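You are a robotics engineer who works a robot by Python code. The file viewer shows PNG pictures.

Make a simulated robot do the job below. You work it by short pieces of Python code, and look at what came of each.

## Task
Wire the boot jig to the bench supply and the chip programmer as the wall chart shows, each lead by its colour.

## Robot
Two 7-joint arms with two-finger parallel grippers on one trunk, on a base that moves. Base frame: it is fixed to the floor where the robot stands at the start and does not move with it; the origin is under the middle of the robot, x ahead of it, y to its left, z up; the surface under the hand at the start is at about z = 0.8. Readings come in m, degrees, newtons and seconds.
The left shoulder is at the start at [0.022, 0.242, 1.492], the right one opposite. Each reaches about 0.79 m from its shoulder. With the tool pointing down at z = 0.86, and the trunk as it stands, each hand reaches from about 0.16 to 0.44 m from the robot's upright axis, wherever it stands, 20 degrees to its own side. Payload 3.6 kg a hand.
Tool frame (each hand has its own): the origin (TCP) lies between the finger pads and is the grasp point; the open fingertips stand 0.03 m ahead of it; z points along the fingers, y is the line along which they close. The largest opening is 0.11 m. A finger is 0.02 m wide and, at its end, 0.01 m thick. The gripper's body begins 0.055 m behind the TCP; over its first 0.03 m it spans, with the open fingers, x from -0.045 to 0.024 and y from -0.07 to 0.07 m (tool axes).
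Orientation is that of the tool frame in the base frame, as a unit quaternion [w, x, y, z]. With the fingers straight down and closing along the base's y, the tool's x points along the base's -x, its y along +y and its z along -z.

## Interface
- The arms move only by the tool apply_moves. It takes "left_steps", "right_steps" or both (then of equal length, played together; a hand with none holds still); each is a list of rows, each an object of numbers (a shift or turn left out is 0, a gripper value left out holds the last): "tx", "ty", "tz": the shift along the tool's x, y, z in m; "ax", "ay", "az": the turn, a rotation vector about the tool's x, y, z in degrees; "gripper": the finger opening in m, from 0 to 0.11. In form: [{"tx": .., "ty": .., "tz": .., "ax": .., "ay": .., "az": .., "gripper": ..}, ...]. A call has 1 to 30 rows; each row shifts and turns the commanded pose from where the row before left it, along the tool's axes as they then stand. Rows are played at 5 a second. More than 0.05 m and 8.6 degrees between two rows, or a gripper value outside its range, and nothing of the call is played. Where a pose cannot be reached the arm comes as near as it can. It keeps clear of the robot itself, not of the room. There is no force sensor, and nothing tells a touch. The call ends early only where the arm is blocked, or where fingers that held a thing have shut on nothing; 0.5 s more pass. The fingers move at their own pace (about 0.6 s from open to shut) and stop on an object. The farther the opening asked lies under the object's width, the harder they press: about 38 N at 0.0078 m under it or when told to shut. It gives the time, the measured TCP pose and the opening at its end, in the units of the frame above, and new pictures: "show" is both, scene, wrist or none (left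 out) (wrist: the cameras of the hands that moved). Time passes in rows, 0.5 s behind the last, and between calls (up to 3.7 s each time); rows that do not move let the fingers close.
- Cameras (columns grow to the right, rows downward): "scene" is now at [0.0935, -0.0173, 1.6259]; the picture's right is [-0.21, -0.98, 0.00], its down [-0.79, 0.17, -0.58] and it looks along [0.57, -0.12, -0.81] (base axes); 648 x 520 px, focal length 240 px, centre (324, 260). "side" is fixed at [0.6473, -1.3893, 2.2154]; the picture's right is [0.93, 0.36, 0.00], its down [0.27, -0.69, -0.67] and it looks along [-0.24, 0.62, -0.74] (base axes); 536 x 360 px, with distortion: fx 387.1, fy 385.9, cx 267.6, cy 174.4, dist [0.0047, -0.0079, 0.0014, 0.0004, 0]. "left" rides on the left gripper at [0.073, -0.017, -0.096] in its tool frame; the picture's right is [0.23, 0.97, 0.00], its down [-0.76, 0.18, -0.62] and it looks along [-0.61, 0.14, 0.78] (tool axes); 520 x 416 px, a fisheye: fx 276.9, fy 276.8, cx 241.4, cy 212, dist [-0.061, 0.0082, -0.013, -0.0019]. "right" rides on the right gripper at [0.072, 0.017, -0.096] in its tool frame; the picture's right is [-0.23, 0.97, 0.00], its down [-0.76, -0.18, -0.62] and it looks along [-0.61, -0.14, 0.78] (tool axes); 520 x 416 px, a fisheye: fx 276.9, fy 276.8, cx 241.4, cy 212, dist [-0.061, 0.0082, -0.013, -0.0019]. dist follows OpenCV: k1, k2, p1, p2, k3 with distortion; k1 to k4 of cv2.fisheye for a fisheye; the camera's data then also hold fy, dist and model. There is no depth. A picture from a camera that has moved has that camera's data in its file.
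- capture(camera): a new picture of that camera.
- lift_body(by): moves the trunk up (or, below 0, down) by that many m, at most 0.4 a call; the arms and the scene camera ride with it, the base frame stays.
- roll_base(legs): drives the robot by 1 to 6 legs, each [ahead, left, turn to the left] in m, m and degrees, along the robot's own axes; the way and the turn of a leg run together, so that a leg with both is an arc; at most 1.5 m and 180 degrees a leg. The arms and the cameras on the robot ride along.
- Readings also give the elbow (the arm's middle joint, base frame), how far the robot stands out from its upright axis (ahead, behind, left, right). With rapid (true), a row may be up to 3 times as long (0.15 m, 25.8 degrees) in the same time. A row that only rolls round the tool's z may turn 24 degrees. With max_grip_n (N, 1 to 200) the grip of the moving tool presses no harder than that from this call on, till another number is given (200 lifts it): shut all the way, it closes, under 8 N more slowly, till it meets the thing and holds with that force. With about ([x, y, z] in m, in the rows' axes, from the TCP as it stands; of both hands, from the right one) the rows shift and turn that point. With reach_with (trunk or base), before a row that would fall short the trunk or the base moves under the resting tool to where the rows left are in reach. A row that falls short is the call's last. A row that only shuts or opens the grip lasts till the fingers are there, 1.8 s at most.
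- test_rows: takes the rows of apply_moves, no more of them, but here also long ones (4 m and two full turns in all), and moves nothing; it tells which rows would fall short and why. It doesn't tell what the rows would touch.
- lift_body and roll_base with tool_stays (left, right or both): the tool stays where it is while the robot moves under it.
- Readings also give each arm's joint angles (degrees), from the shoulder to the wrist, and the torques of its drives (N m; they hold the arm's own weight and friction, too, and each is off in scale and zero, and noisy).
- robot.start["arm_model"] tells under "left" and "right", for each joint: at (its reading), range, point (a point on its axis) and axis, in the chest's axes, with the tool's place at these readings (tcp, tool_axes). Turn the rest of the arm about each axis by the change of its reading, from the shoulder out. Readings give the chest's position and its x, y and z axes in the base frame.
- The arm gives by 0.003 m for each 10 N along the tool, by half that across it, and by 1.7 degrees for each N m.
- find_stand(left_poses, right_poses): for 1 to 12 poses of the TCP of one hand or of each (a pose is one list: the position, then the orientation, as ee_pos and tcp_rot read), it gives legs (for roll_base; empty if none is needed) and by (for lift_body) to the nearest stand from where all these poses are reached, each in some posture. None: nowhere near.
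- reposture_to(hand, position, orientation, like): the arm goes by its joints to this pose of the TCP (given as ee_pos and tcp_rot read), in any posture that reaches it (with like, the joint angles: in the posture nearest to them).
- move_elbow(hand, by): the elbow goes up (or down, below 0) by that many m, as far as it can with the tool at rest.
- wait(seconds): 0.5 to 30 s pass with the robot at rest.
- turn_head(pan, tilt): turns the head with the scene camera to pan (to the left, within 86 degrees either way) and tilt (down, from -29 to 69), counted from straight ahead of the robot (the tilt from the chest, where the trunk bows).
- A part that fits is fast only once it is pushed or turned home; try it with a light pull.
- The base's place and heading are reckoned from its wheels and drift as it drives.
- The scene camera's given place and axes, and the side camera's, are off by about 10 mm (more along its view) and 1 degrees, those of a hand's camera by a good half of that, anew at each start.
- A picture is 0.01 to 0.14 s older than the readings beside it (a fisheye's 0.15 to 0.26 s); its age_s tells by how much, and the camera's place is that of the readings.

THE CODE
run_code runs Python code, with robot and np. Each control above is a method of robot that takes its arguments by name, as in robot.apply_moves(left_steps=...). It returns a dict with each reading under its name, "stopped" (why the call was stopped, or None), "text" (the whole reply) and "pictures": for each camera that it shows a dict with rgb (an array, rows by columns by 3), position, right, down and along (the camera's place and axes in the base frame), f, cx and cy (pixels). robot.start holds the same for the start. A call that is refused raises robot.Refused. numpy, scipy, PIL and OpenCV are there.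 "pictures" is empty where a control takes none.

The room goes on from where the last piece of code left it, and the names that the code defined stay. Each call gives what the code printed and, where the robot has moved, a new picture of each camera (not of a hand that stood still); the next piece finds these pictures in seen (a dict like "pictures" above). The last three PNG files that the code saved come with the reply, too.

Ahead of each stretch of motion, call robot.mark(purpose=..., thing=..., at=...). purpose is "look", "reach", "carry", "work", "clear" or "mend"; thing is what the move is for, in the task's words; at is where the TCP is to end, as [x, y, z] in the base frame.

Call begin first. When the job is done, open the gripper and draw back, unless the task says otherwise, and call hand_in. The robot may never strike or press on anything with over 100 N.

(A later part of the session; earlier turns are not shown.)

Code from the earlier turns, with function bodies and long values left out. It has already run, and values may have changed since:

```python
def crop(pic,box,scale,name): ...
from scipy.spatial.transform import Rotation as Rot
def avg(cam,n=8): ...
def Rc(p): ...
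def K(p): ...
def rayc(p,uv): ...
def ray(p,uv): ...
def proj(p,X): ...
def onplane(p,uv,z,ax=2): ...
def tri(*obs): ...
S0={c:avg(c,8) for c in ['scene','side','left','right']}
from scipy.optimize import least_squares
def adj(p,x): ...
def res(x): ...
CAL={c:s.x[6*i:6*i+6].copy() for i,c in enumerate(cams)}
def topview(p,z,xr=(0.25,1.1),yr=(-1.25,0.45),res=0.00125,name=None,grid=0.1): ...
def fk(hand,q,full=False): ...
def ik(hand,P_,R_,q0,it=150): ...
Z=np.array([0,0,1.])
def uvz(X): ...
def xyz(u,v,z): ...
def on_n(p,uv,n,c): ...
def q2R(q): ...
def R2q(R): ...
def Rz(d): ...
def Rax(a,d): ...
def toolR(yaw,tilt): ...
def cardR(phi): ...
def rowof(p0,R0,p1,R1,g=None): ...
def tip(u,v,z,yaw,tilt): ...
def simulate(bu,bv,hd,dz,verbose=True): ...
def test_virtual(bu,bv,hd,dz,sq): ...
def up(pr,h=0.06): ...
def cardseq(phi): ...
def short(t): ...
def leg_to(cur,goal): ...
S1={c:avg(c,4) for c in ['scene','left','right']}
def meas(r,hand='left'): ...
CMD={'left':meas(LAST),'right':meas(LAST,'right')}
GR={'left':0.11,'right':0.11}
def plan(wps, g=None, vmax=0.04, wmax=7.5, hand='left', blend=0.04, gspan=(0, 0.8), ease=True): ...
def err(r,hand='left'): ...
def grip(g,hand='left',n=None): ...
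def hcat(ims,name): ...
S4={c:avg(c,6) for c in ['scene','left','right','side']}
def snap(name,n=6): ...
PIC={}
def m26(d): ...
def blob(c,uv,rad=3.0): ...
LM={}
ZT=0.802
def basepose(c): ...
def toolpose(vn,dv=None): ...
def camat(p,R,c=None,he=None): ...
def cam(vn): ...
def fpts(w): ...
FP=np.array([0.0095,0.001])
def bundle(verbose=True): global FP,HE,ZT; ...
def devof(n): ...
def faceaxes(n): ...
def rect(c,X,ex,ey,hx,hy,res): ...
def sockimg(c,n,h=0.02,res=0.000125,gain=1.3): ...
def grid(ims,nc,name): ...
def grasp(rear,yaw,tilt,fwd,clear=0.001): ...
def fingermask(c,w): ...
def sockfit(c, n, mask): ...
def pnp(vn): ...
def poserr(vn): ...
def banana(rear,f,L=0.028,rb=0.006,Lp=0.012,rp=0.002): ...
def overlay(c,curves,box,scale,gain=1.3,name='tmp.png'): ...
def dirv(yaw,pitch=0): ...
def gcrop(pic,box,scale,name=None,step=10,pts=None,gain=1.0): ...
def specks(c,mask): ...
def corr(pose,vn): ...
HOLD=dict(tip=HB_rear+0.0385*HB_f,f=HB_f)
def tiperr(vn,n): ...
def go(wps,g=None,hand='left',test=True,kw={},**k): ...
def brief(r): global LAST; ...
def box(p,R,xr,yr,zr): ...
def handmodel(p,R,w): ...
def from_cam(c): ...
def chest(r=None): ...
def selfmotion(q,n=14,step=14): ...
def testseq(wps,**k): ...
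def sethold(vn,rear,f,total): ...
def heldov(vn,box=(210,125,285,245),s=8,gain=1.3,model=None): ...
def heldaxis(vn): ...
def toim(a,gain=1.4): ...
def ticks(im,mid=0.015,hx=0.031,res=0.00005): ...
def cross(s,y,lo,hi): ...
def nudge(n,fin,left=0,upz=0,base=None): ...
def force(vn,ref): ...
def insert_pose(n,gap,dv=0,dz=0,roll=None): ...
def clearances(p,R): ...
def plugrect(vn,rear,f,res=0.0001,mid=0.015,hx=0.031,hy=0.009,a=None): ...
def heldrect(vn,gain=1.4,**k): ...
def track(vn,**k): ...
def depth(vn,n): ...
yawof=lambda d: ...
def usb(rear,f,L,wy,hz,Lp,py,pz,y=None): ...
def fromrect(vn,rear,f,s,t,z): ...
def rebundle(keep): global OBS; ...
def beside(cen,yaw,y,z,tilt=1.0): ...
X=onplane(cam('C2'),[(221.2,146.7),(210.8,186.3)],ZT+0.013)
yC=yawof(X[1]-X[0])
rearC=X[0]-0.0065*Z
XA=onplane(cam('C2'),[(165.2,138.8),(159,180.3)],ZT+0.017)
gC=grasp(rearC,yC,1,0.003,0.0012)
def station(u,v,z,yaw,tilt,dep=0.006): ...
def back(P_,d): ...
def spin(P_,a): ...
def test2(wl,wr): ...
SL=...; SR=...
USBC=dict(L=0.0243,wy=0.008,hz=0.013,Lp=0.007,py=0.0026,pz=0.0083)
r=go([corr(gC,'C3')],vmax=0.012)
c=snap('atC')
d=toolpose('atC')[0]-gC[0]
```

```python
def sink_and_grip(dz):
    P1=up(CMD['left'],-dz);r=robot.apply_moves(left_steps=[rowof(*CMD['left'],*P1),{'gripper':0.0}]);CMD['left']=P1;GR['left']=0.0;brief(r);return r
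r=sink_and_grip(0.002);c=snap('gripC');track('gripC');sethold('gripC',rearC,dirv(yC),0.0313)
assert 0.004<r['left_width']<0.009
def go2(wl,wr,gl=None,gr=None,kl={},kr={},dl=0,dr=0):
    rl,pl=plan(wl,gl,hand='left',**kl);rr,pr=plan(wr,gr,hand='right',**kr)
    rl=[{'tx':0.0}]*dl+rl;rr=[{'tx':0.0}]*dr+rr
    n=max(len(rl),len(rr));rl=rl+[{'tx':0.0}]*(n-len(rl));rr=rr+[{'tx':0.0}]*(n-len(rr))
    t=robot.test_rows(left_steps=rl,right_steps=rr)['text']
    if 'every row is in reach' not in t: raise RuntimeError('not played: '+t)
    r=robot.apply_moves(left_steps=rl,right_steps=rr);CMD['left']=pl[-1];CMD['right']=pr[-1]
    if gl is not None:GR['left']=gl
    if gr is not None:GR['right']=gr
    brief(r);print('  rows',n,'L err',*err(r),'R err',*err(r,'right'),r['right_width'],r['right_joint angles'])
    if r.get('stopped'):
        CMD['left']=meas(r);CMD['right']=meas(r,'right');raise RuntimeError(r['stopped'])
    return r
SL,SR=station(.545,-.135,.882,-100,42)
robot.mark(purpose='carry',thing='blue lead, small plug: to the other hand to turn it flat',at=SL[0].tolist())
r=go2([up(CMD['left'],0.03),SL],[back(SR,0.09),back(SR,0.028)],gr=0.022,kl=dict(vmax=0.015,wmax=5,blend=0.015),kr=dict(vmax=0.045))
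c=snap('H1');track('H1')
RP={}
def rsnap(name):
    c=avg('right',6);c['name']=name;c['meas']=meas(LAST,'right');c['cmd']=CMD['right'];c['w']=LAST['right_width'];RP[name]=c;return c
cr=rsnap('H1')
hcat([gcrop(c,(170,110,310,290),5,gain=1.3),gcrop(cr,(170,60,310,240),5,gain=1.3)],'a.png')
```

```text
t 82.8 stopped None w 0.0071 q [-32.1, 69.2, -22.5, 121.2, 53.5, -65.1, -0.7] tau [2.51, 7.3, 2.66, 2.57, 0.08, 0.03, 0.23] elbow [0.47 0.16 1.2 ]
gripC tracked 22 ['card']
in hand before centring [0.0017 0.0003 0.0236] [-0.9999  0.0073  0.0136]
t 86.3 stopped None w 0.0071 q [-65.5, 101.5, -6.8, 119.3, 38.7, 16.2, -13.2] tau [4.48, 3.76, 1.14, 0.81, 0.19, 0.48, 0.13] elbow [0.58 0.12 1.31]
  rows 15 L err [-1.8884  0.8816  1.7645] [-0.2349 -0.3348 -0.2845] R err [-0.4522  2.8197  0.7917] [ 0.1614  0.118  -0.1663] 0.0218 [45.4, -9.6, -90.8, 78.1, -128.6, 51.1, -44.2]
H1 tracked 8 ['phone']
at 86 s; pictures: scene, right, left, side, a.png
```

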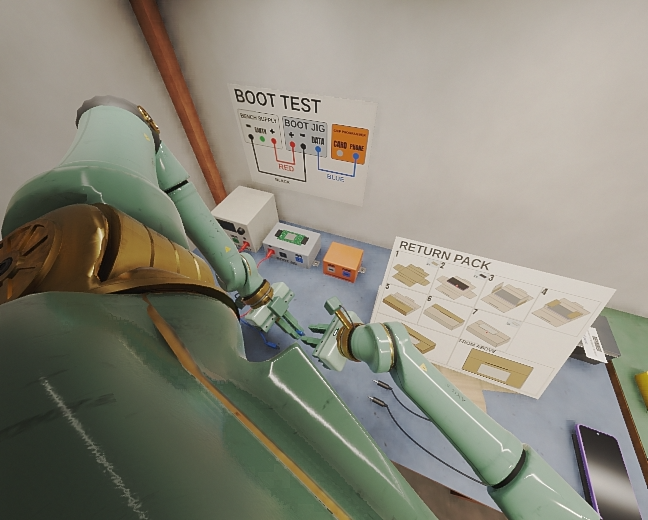

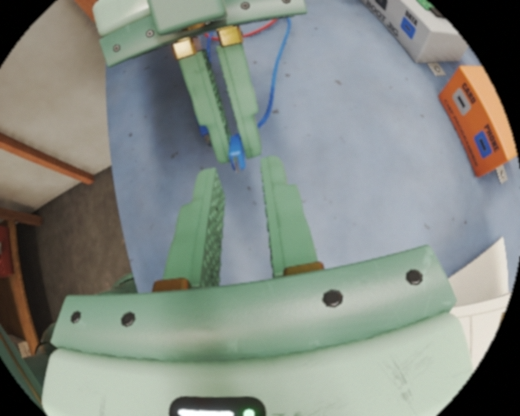

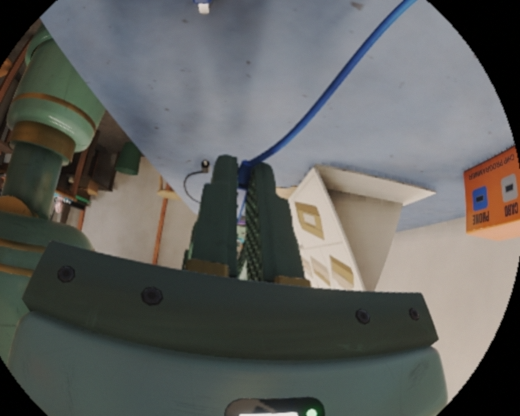

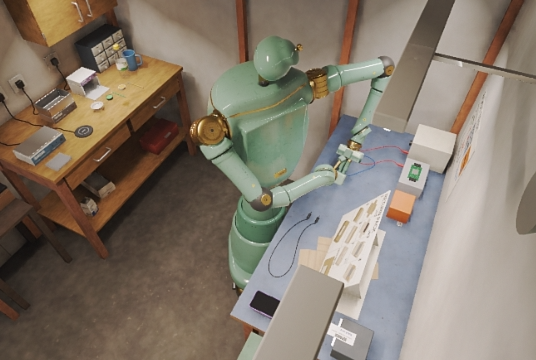

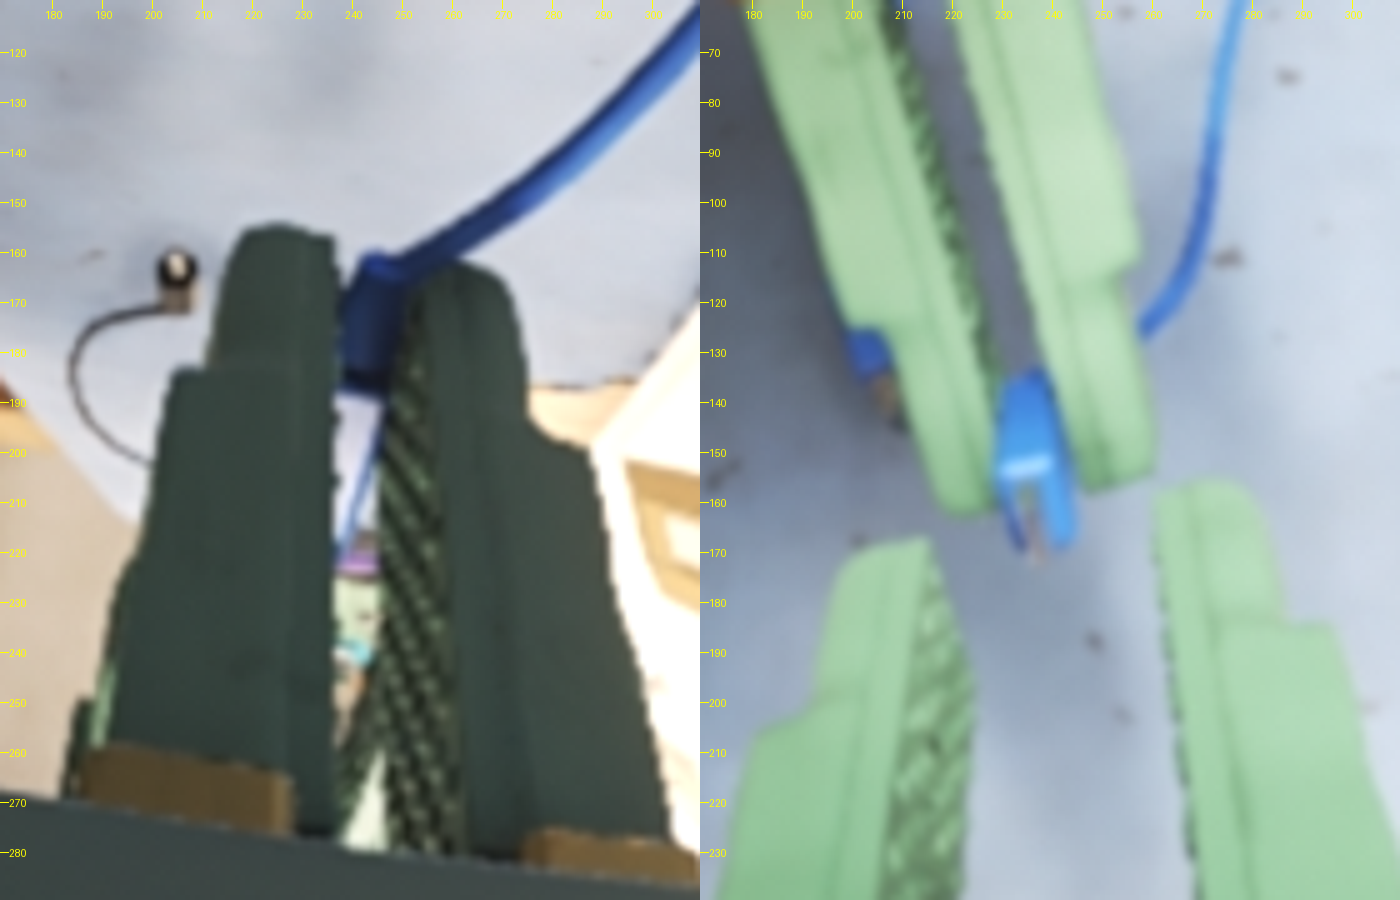

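```python
ra=[(meas(robot.start,'right'),S0['right']),(cr['meas'],cr)]
Rc_t=np.mean([m[1].T@(c_['position']-m[0]) for m,c_ in ra],0);Rc_R=Rot.from_matrix([m[1].T@Rc(c_) for m,c_ in ra]).mean().as_matrix();print(Rc_t)
Rc_t=0.5*(Rc_t+np.array([0.072,0.017,-0.096]))
HER=CAL['right'].copy()
def rcamat(p,R,c=None,he=None):
    he=HER if he is None else he;q=dict(c if c is not None else RP['H1'])
    q['position']=p+R@(Rc_t+Rc_R@he[:3]);q['right'],q['down'],q['along']=(R@Rc_R@Rot.from_rotvec(he[3:]).as_matrix()).T;return q
ct=rcamat(np.zeros(3),np.eye(3))
hcat([gcrop(S1['right'],(120,175,170,235),12,None,10,proj(ct,fpts(0.1098)),1.1),gcrop(S4['right'],(330,135,380,195),12,None,10,proj(ct,fpts(0.1098)),1.1)],'a.png')
gcrop(cr,(190,125,300,215),12,'b.png',10,proj(ct,fpts(0.0218)),1.0)
grid([sockimg(cam('H1'),n,res=0.0001) for n in ('card','phone')],2,'c.png')
```

```text
[ 0.0716  0.0182 -0.0958]
at 86 s; pictures: a.png, b.png, c.png
```

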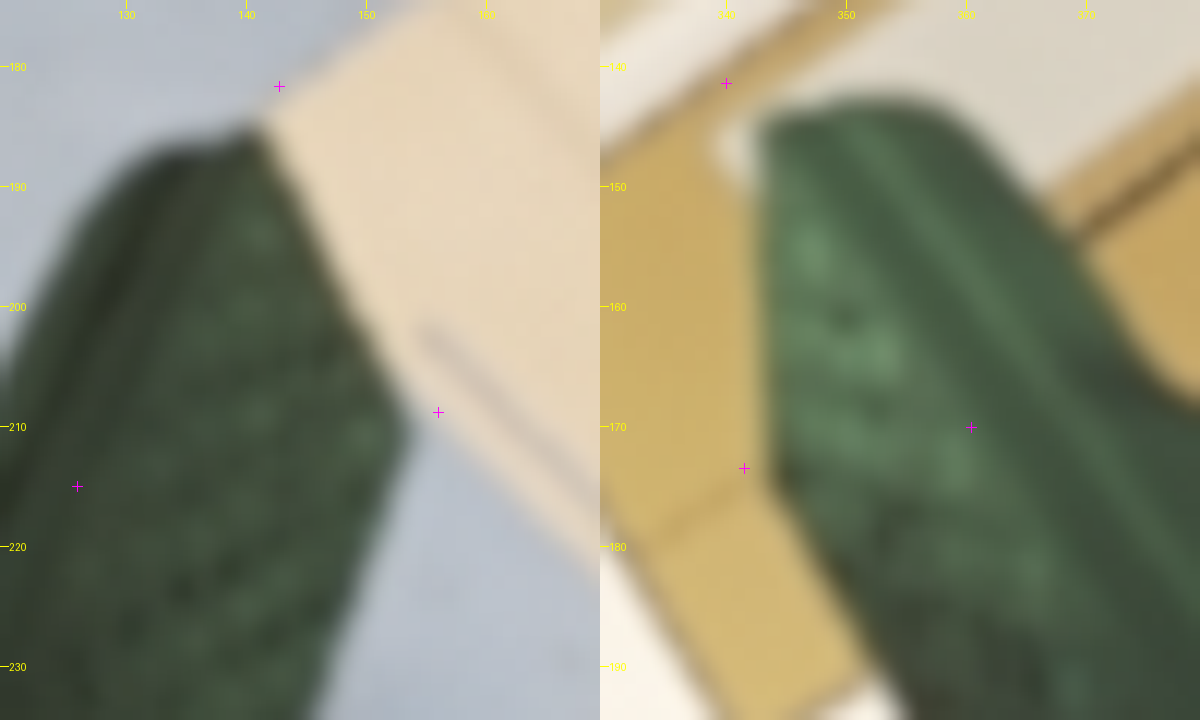

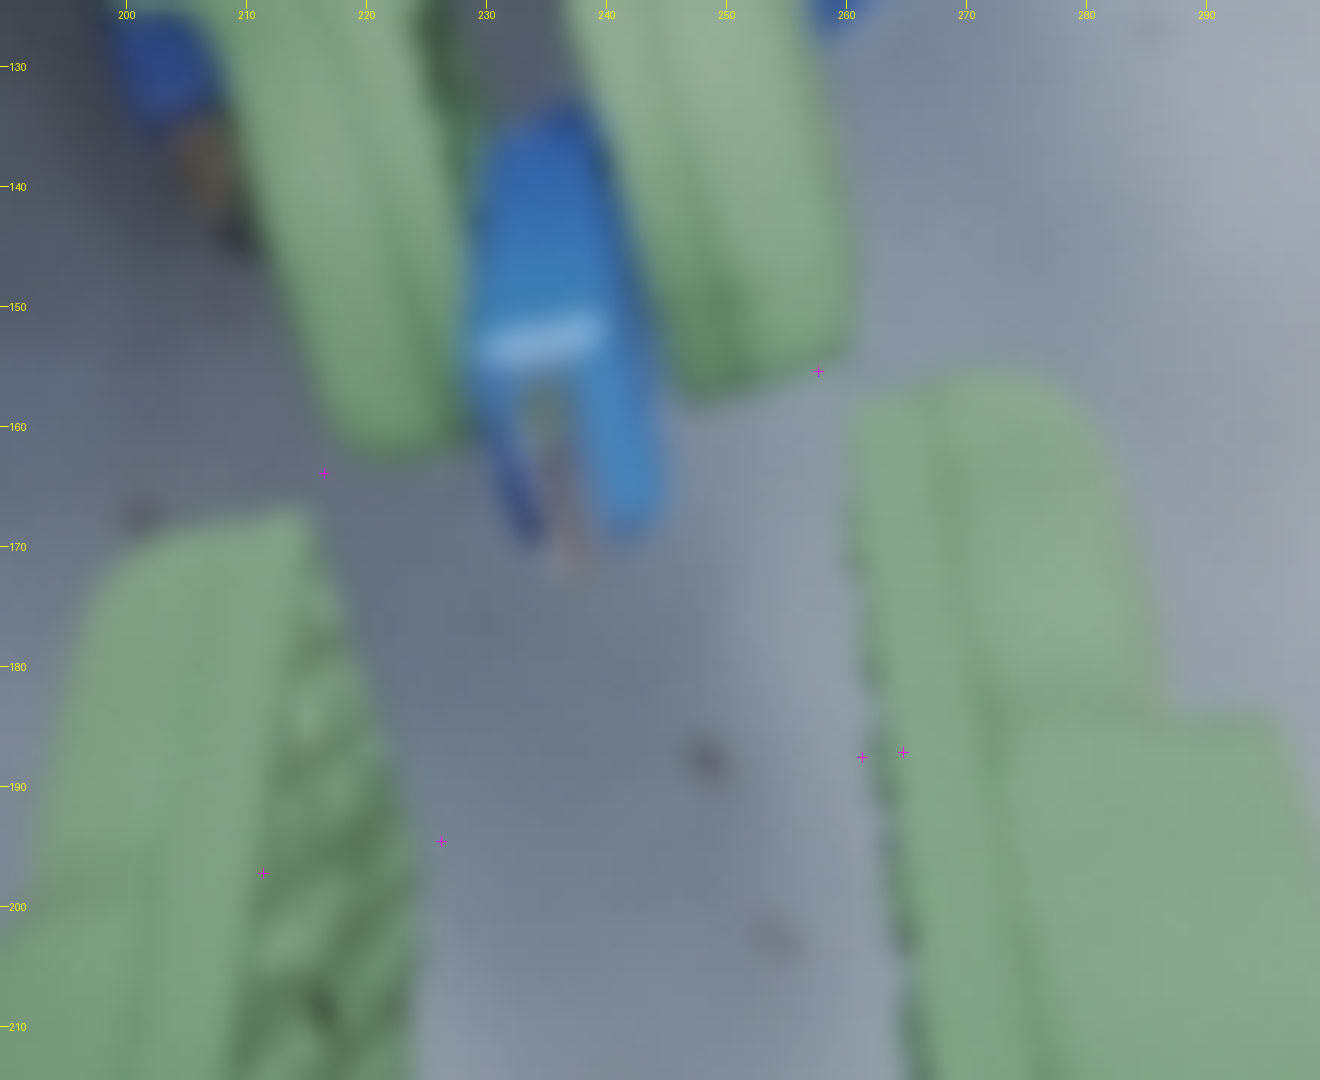

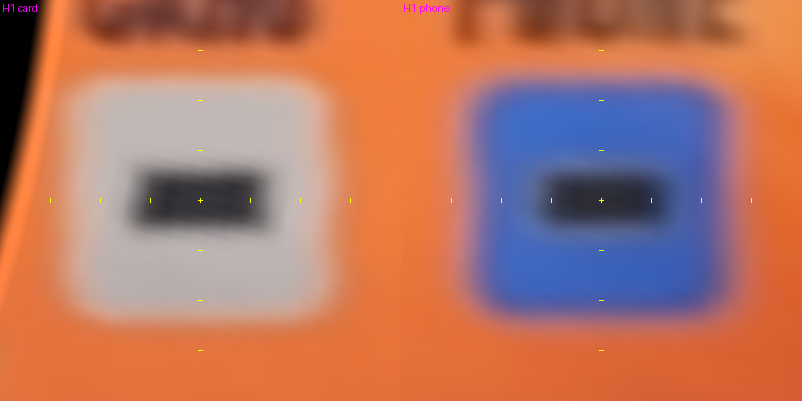

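```python
FINGR=[(0.1098,1,-1,(141.4,184.2)),(0.1098,-1,-1,(154.6,210.2)),(0.1098,1,1,(342.3,144.3)),(0.1098,-1,1,(343.6,174.6)),(0.0218,1,-1,(215.2,166.4)),(0.0218,-1,-1,(224.3,196)),(0.0218,1,1,(260.2,158.1))]
RDV={};ROBS={}
def rpose(vn,d=None):
    c=RP[vn]
    if 'bp' not in c:
        R=Rot.from_matrix([Rc(c)@Rc_R.T,c['meas'][1]]).mean().as_matrix();c['bp']=(0.5*(c['position']-R@Rc_t)+0.5*c['meas'][0],R)
    d=RDV.get(vn,np.zeros(6)) if d is None else d
    return c['bp'][0]+d[:3],Rot.from_rotvec(d[3:]).as_matrix()@c['bp'][1]
def rcam(vn): return rcamat(*rpose(vn),RP[vn])
def rfit(vs,he_free=True):
    global HER
    def f(x):
        he=x[:6] if he_free else HER;r=[x[:3]/0.004,np.degrees(x[3:6])/0.4]
        r.append((proj(rcamat(np.zeros(3),np.eye(3),None,he),[[a*FP[0],s*(w/2+FP[1]),0.0298] for w,a,s,_ in FINGR])-np.array([t[3] for t in FINGR])).ravel()/0.4)
        for i,v in enumerate(vs):
            d=x[6+6*i:12+6*i];k=list(ROBS.get(v,{}));r+=[d[:3]/0.001,np.degrees(d[3:])/0.15]
            if k:r.append((proj(rcamat(*rpose(v,d),RP[v],he),[LM[n] for n in k])-np.array([ROBS[v][n] for n in k])).ravel()/0.35)
        return np.concatenate(r)
    s=least_squares(f,np.r_[HER,np.concatenate([RDV.get(v,np.zeros(6)) for v in vs])],loss='cauchy',f_scale=2,x_scale=0.001)
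    if he_free:HER=s.x[:6]
    for i,v in enumerate(vs):RDV[v]=s.x[6+6*i:12+6*i]
def rtrack(vn,he_free=False):
    c=RP[vn];mask=np.zeros((416,520),np.uint8);yy,xx=np.mgrid[:416,:520];mask[np.hypot(xx-241.4,yy-212)>275]=1;mask[245:]=1;sp=specks(c,mask)
    for tol in (4,2,1.3):
        q=rcam(vn);ob={}
        for n,X in LM.items():
            if (X-q['position'])@q['along']/np.linalg.norm(X-q['position'])<0.5:continue
            if n.startswith('t_'):
                d=np.linalg.norm(sp-proj(q,X),axis=1)
                if d.min()<tol:ob[n]=tuple(sp[d.argmin()])
            elif n in ('card','phone','data'):
                uv,es=sockfit(q,n,mask)
                if uv is not None and abs(es['r']+es['l'])<0.0015 and abs(es['t']+es['b'])<0.0015:ob[n]=uv
        ROBS[vn]=ob;rfit([vn],he_free)
    e=np.linalg.norm(proj(rcam(vn),[LM[n] for n in ob])-np.array(list(ob.values())),axis=1) if ob else []
    print('R',vn,len(ob),np.round(e,1),np.round(RDV[vn][:3]*1e3,1),np.round(np.degrees(RDV[vn][3:]),2))
rfit(['H1']);rtrack('H1',True);print(HER[:3]*1e3,np.degrees(HER[3:]))
def hmodel(vn,dims,w=None):
    p,R=toolpose(vn);rear,f=heldaxis(vn);w=PIC[vn]['r']['left_width'];m=usb(rear,f,y=R[:,1],**dims)
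    for s in (-1,1):m.append(np.array([p+R@np.array([x,s*(w/2+FP[1]),z]) for x,z in ((-FP[0],0),(-FP[0],0.0298),(FP[0],0.0298),(FP[0],0))]))
    return m
def inright(vn,L):
    rear,f=heldaxis(vn);p,R=rpose(vn);print('body front in right tool mm',R.T@(rear+L*f-p)*1e3,'axis',R.T@f,'left y',R.T@toolpose(vn)[1][:,1])
inright('H1',0.0243)
hcat([overlay(cam('H1'),hmodel('H1',USBC),(215,145,270,235),10),overlay(rcam('H1'),hmodel('H1',USBC),(205,110,275,200),10,1.1)],'a.png')
```

```text
R H1 9 [0.2 0.2 0.1 0.  0.2 0.1 0.1 0.1 0.1] [-1.6 -2.7  0.3] [ 0.01  0.06 -0.17]
[-1.1427 -2.1724 -1.9925] [-0.0158  0.0731 -0.0966]
body front in right tool mm [ 1.0536 -2.5261 47.7119] axis [-0.0078 -0.0055 -1.    ] left y [ 0.0055  1.     -0.0055]
at 86 s; pictures: a.png
```

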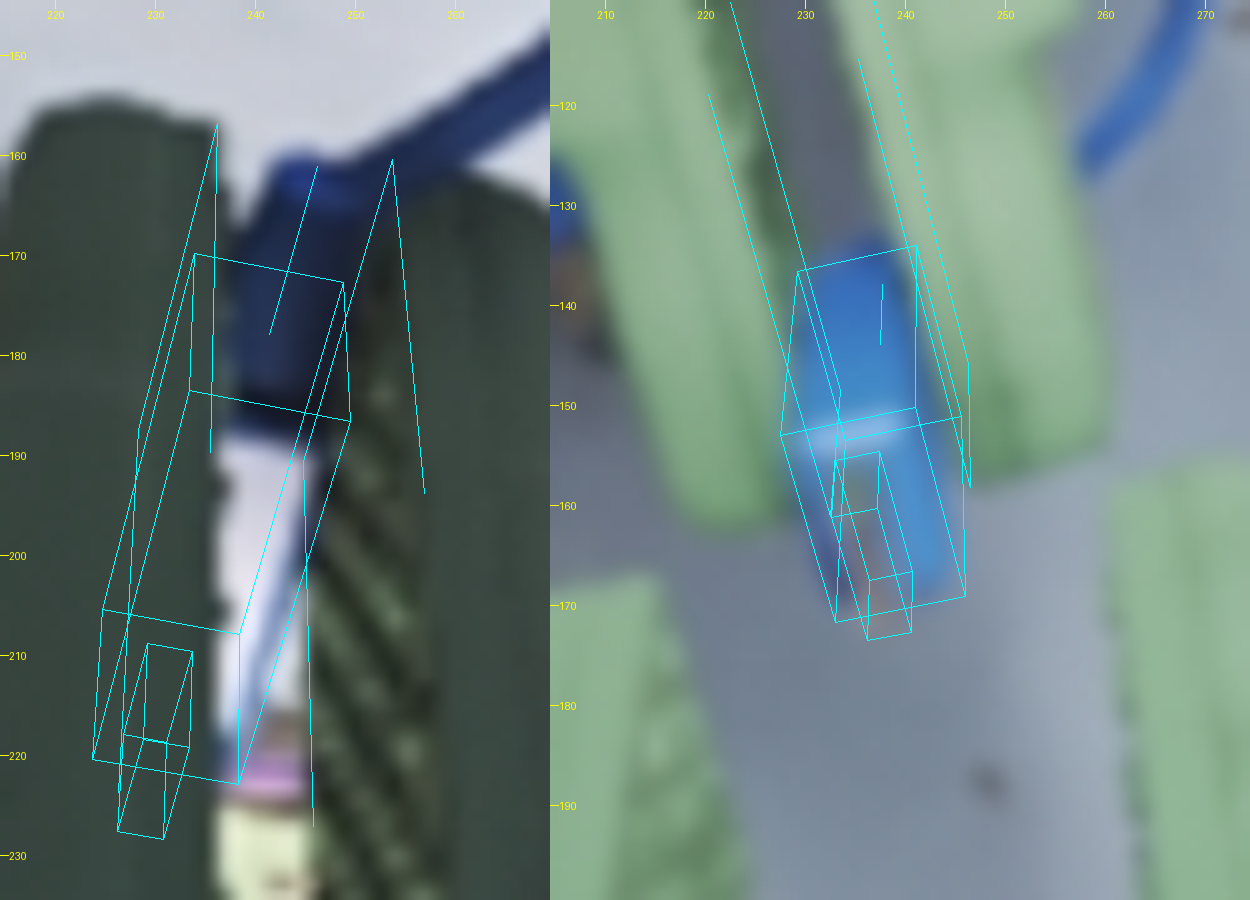

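```python
def goR(wps,g=None,**k):
    r=go(wps,g,hand='right',**k);print('  R',r['right_width'],r['right_joint angles'],r['right_joint torques']);return r
def rtarget(vn,L,zf,dy=0.0):
    rear,f=heldaxis(vn);y=toolpose(vn)[1][:,1];y=y-(y@f)*f;y/=np.linalg.norm(y);Rt=np.c_[np.cross(y,-f),y,-f];pt=rear+(L+zf)*f+dy*y
    p,R=rpose(vn);pc,Rcm=RP[vn]['cmd'];return pt-(p-pc),Rt@R.T@Rcm
def both(vn): c=snap(vn);track(vn);rsnap(vn);rtrack(vn)
T1=rtarget('H1',0.0243,0.021,-0.0003)
robot.mark(purpose='reach',thing='blue lead, nose of the small plug',at=T1[0].tolist())
r=goR([back(T1,0.016),T1],vmax=0.012,blend=0.004);both('H2');inright('H2',0.0243)
hcat([overlay(cam('H2'),hmodel('H2',USBC),(215,145,270,235),10),overlay(rcam('H2'),hmodel('H2',USBC),(205,130,275,220),10,1.1)],'a.png')
```

```text
t 87.8 stopped None w 0.0071 q [-65.5, 101.6, -6.8, 119.3, 38.7, 16.2, -13.2] tau [4.63, 3.66, 1.0, 0.65, 0.15, 0.38, 0.18] elbow [0.58 0.12 1.31]
  rows 5 tcp uvz [ 0.5375 -0.1666  0.9113] err mm/deg [ 0.9226 -0.3278 -1.0497] [ 0.0658  0.0421 -0.2288]
  R 0.0218 [43.0, -13.1, -91.7, 71.8, -127.9, 48.1, -46.5] [10.36, -11.2, 5.12, 5.14, 0.22, -0.45, 0.26]
H2 tracked 17 ['phone']
R H2 10 [0.1 0.2 0.1 0.1 0.2 0.1 0.2 0.1 0.5 0.2] [-1.1 -1.   0.1] [-0.08 -0.02 -0.13]
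body front in right tool mm [ 1.9079 -0.2223 19.9944] axis [-0.0039  0.0013 -1.    ] left y [-0.0025  1.      0.0013]
at 88 s; pictures: scene, right, side, a.png
```

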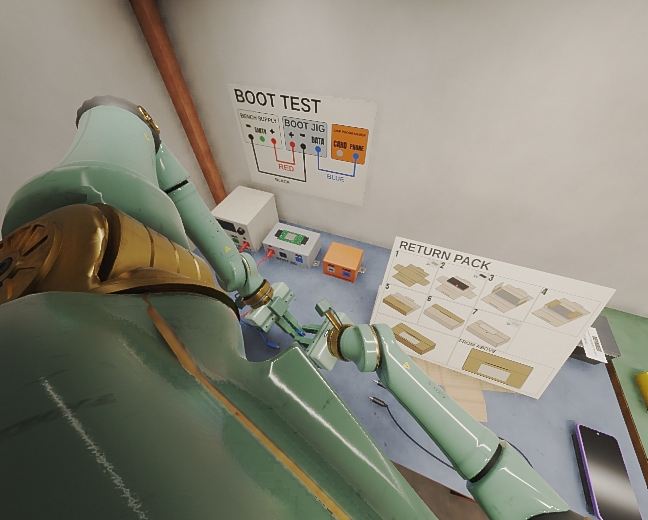

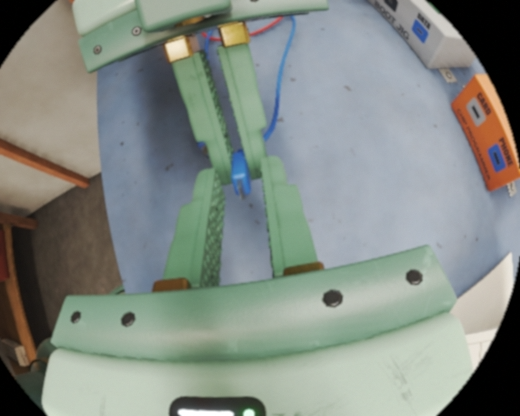

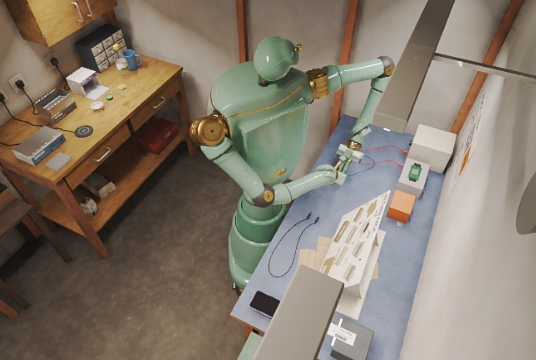

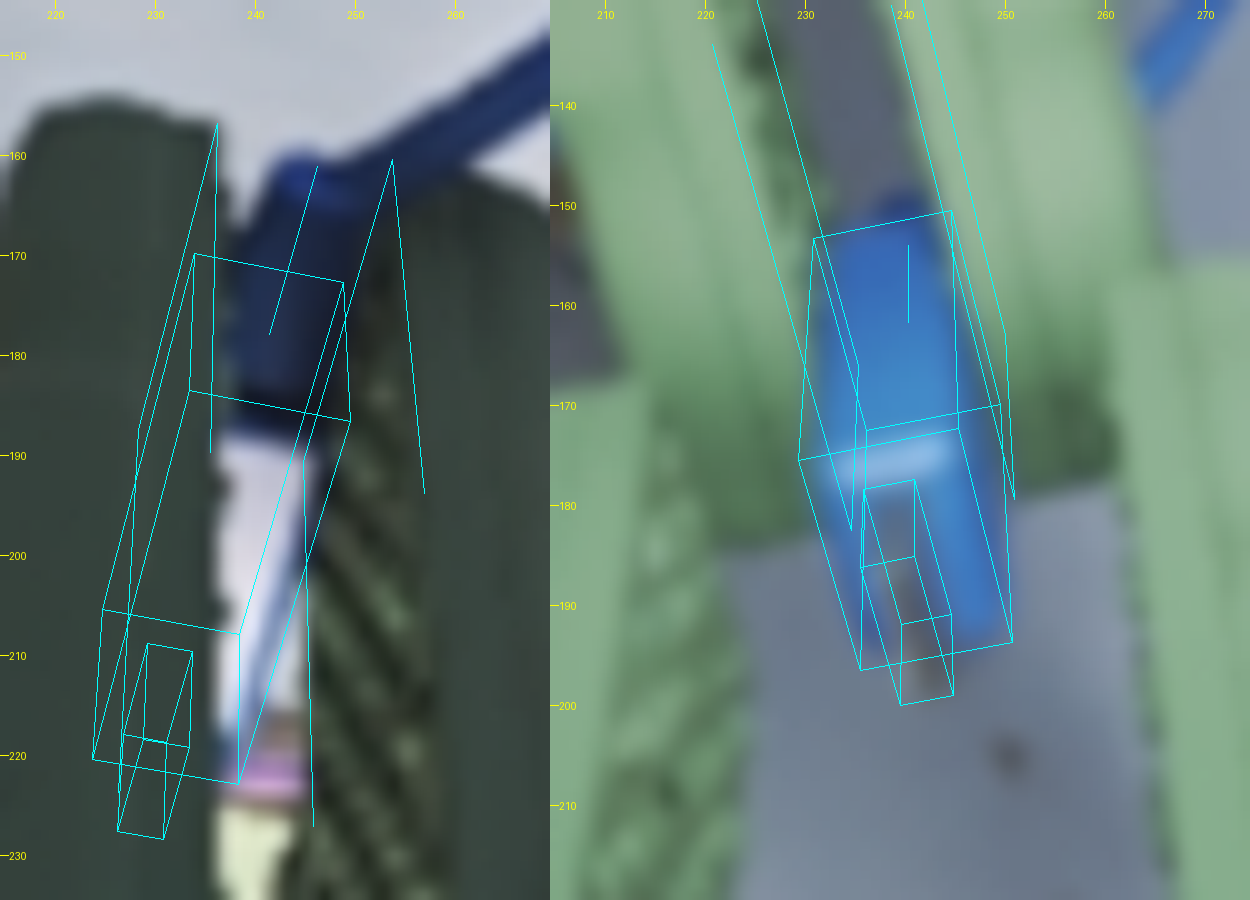

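```python
robot.mark(purpose='work',thing='blue lead, small plug: turn it flat',at=CMD['right'][0].tolist())
r=grip(0.0,'right');print(r['right_width']);assert 0.005<r['right_width']<0.009
both('H3');inright('H3',0.0243)
def setright(vn):
    rear,f=heldaxis(vn);p,R=rpose(vn);a=R.T@(rear-p);ff=R.T@f;a[1]=0;ff[1]=0;return dict(rear=a,f=ff/np.linalg.norm(ff))
RH=setright('H3')
def spin_about(P_,a,x,bk=0.0):
    p,R=P_;R1=R@Rz(a);o=np.array([x,0,0]);return p+R@o-R1@o-bk*R[:,2],R1
r=grip(0.026)
r=goR([spin_about(CMD['right'],a,RH['rear'][0],0.0004) for a in (45,90)],wmax=8.3,blend=0.001);both('H4')
def rmodel(vn,dims):
    p,R=rpose(vn);return usb(p+R@RH['rear'],R@RH['f'],y=R[:,1],**dims)
def inleft(vn):
    p,R=rpose(vn);pl,Rl=toolpose(vn);a=Rl.T@(p+R@RH['rear']-pl);f=Rl.T@R@RH['f'];print('rear in left mm',a*1e3,'axis',f,'thin dir',Rl.T@R[:,1]);return a,f
inleft('H4')
hcat([overlay(cam('H4'),rmodel('H4',USBC),(205,145,275,245),9),overlay(rcam('H4'),rmodel('H4',USBC),(205,120,275,220),9,1.1)],'a.png')
```

```text
t 88.3 stopped None w 0.0071 q [-65.5, 101.5, -6.8, 119.3, 38.7, 16.2, -13.2] tau [5.12, 3.67, 0.85, 1.16, 0.06, 0.48, 0.2] elbow [0.58 0.12 1.31]
  err [ 1.1048 -0.1115 -1.3497] [ 0.1078  0.0812 -0.1084]
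0.007
H3 tracked 18 ['phone']
R H3 9 [0.1 0.2 0.2 0.1 0.2 0.1 0.2 0.2 0.3] [-0.8 -0.8 -0.3] [-0.09 -0.06 -0.18]
body front in right tool mm [ 2.0767 -0.3076 19.2749] axis [-0.0038  0.0014 -1.    ] left y [-0.0023  1.      0.0014]
t 89.0 stopped None w 0.0259 q [-65.4, 101.5, -6.9, 119.3, 38.8, 16.1, -13.2] tau [4.54, 4.14, 1.25, 0.81, 0.09, 0.44, 0.16] elbow [0.58 0.12 1.31]
  err [-2.0792  0.7649  1.9645] [-0.2324 -0.2768 -0.1346]
t 92.1 stopped None w 0.0259 q [-66.1, 101.5, -6.1, 119.2, 38.7, 16.1, -13.1] tau [5.38, 3.67, 0.92, 0.95, 0.13, 0.35, 0.21] elbow [0.58 0.12 1.31]
  rows 13 tcp uvz [ 0.5357 -0.1638  0.912 ] err mm/deg [ 1.0326  0.9226 -2.2209] [-0.049   0.2482 -0.0266]
  R 0.007 [38.3, -13.2, -86.5, 72.3, -133.8, 53.4, 39.5] [9.85, -11.81, 4.59, 5.62, 0.24, -0.37, 0.24]
H4 tracked 16 ['phone']
R H4 10 [0.2 0.2 0.3 0.2 0.3 0.4 0.3 0.6 0.7 0.1] [-2.2 -1.   1.1] [-0.03 -0.12  0.2 ]
rear in left mm [ 1.2091 -0.3026 23.0274] axis [-1.      0.0022  0.0092] thin dir [0.0092 0.0064 0.9999]
at 92 s; pictures: scene, right, left, side, a.png
```

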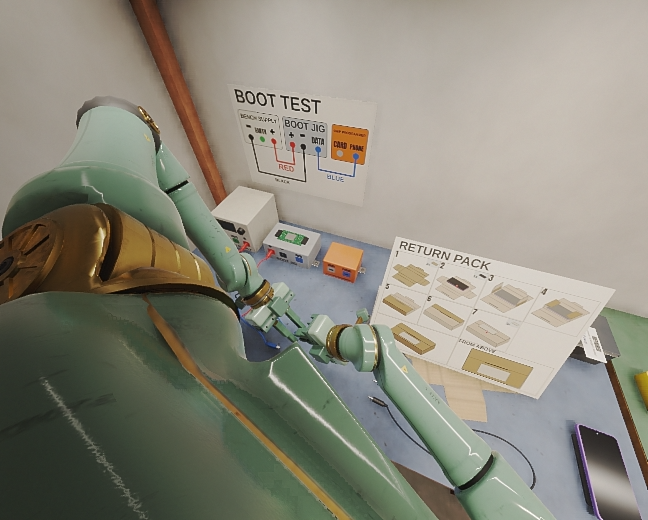

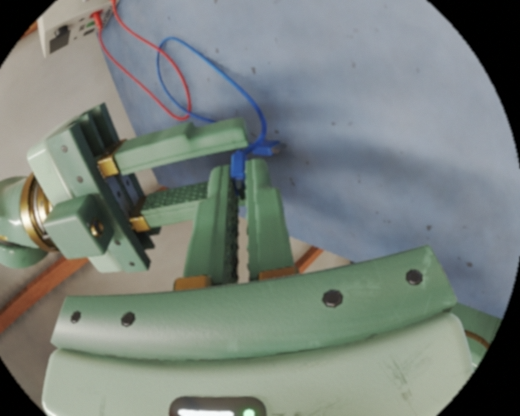

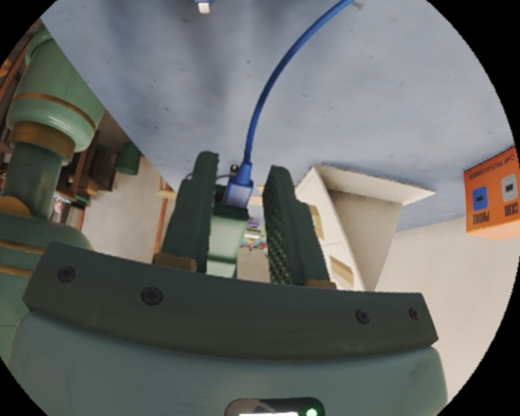

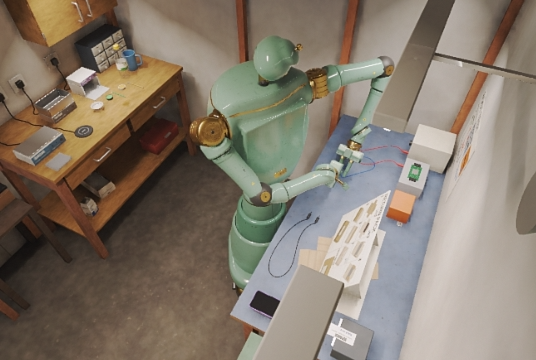

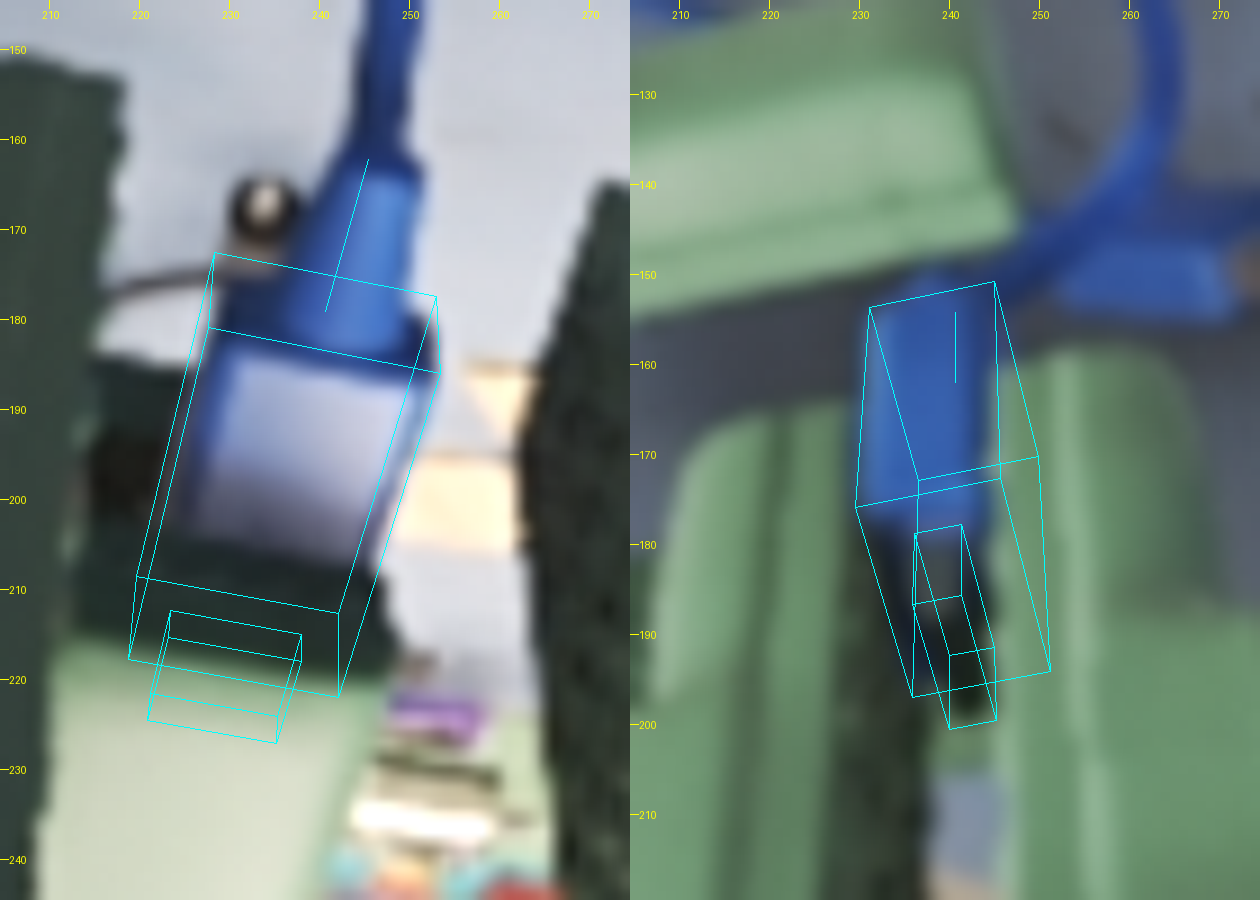

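```python
r=grip(0.0);assert 0.009<r['left_width']<0.014
both('H5');a,f=inleft('H5')
r=grip(0.024,'right');both('H6')
def sethold2(a,f,total):
    a=a.copy();f=f.copy();a[1]=0;f[1]=0;f/=np.linalg.norm(f);HOLD.clear();HOLD.update(tip=a+total*f,f=f,total=total)
sethold2(a,f,0.0313)
USBCF=dict(L=0.0243,wy=0.013,hz=0.008,Lp=0.007,py=0.0083,pz=0.0026)
hcat([overlay(cam('H6'),hmodel('H6',USBCF),(215,150,265,235),9),overlay(rcam('H6'),hmodel('H6',USBCF),(215,130,265,215),9,1.3),gcrop(rcam('H6'),(215,130,265,215),9,gain=1.3)],'a.png')
```

```text
t 92.6 stopped None w 0.0119 q [-66.5, 101.6, -5.9, 119.0, 38.6, 16.3, -13.0] tau [5.25, 3.4, 0.75, 0.82, 0.11, 0.32, 0.19] elbow [0.58 0.12 1.31]
  err [-1.6806  0.799   1.5645] [-0.2561 -0.1535 -0.2771]
H5 tracked 16 ['phone']
R H5 9 [0.2 0.2 0.2 0.2 0.3 0.5 0.3 0.6 0.1] [-2.8 -0.7  1.1] [-0.06  0.05 -0.03]
rear in left mm [ 1.423  -0.811  22.8229] axis [-1.     -0.0007  0.0077] thin dir [0.0077 0.0031 1.    ]
t 93.3 stopped None w 0.0119 q [-66.5, 101.6, -5.8, 119.0, 38.6, 16.2, -13.0] tau [4.88, 3.01, 1.03, 1.26, 0.19, 0.38, 0.19] elbow [0.58 0.12 1.31]
  err [ 1.1152  1.1304 -2.0209] [-0.1554  0.1953 -0.1833]
H6 tracked 18 ['phone']
R H6 10 [0.1 0.1 0.2 0.2 0.2 0.3 0.4 0.4 0.6 0.1] [-2.  -0.6  0.4] [-0.05  0.05  0.05]
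at 93 s; pictures: scene, right, left, side, a.png
```

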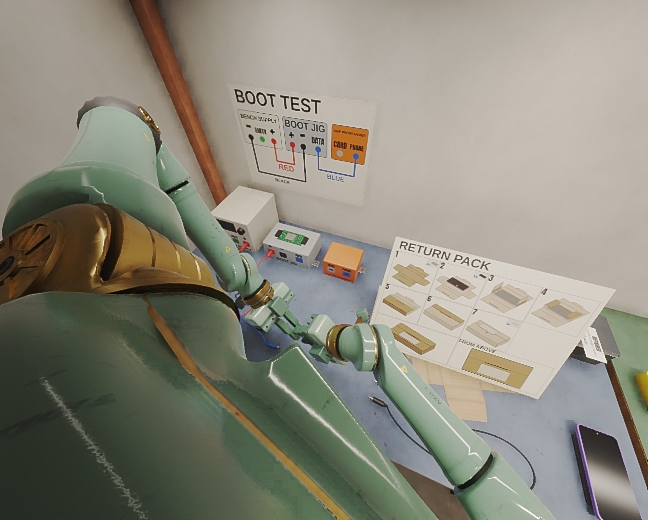

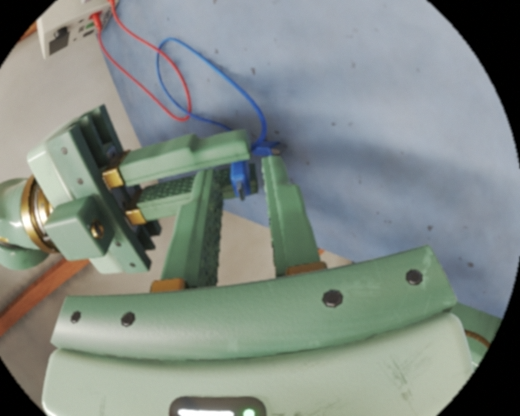

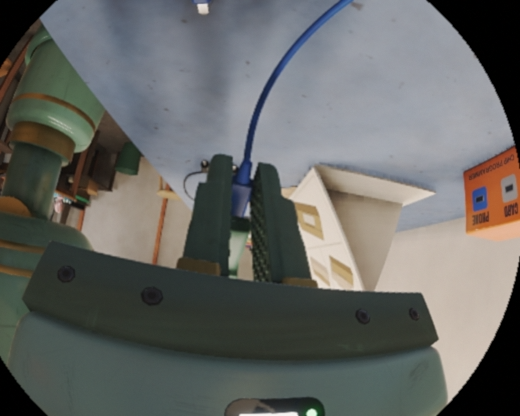

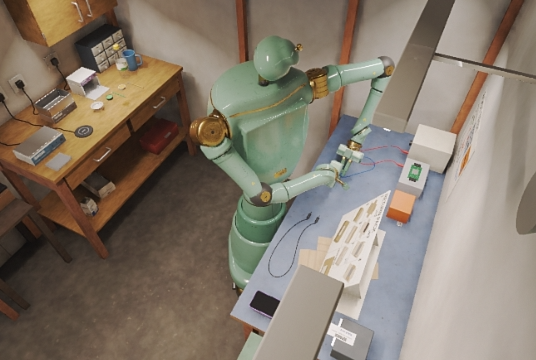

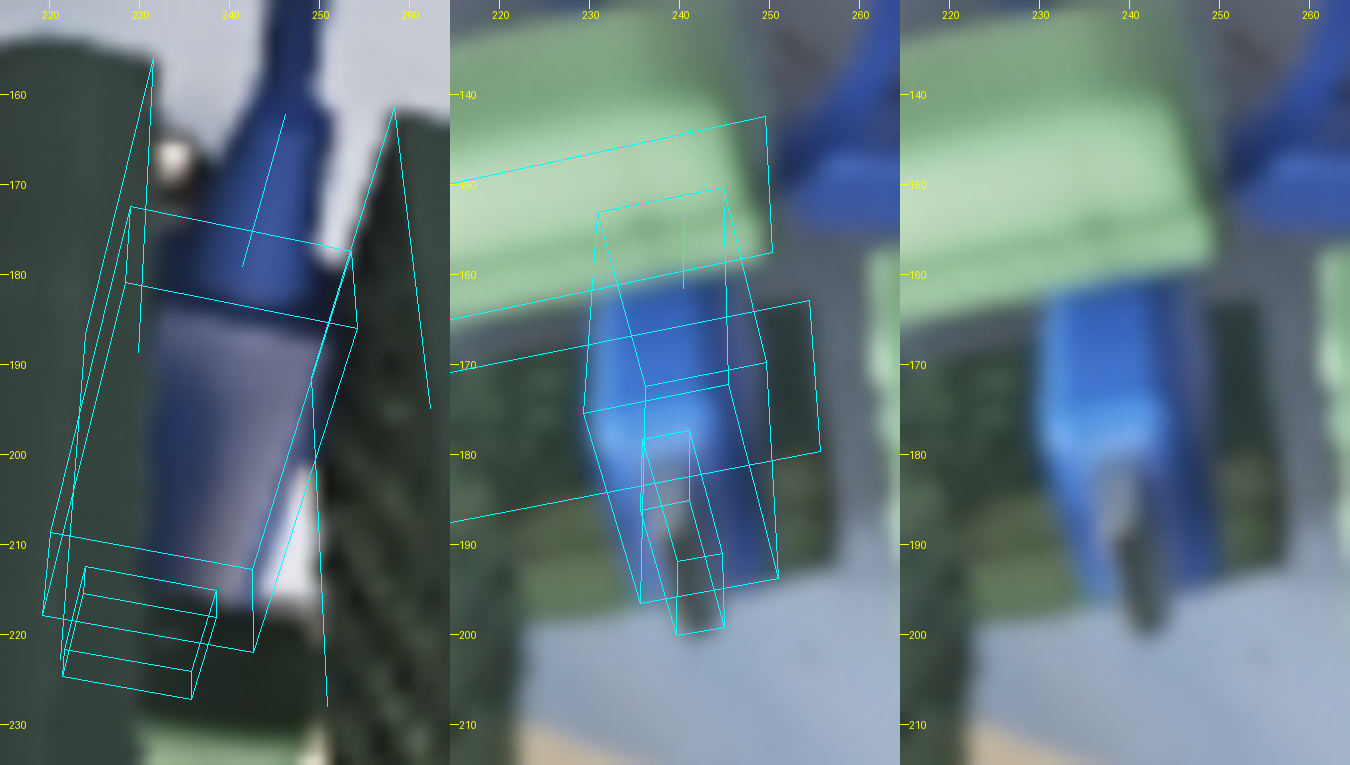

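```python
HOLD['tip']=HOLD['tip']+np.array([-0.0005,0,0.00015])
robot.mark(purpose='carry',thing='blue lead, to the boot jig DATA socket',at=insert_pose('data',0.002)[0].tolist())
RW=back(SR,0.075)
wl=[tip(.62,-.075,.868,-55,18),up(insert_pose('data',0.045),0.003),insert_pose('data',0.016)]
print(testseq(wl+[insert_pose('data',-0.018)]))
r=go2(wl,[back(CMD['right'],0.025),RW],kl=dict(vmax=0.03,blend=0.02),kr=dict(vmax=0.025,blend=0.01),dl=3)
c=snap('D1');track('D1');tiperr('D1','data')
def uov(vn,dims,gain=1.5): return overlay(cam(vn),hmodel(vn,dims)[:-2],(212,150,268,255),9,gain)
hcat([uov('H6',USBCF),uov('D1',USBCF)],'a.png');grid([sockimg(cam('D1'),n,res=0.0001) for n in ('jBlk','data','card')],3,'b.png')
```

```text
every row is in reach
t 98.8 stopped None w 0.0119 q [17.4, 74.5, -49.2, 91.0, 89.4, -66.5, 61.9] tau [7.57, 12.15, 4.92, -0.29, 0.08, -0.04, 0.15] elbow [0.56 0.12 1.22]
  rows 21 L err [-0.8025 -2.5802  1.3101] [-0.2079  0.0924 -0.1096] R err [ 0.9848 -0.1149 -0.7574] [-0.0275 -0.0548 -0.1572] 0.024 [60.6, -4.0, -101.5, 88.6, -118.5, 40.9, -30.5]
D1 tracked 18 ['card', 'jRed', 'phone', 'sBlk', 'sGrn', 'sRed']
D1 tip in -18.1 left -2.40 up 0.97 mm; yaw -0.15 pitch -0.16 roll -0.25
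at 99 s; pictures: scene, right, left, side, a.png, b.png
```

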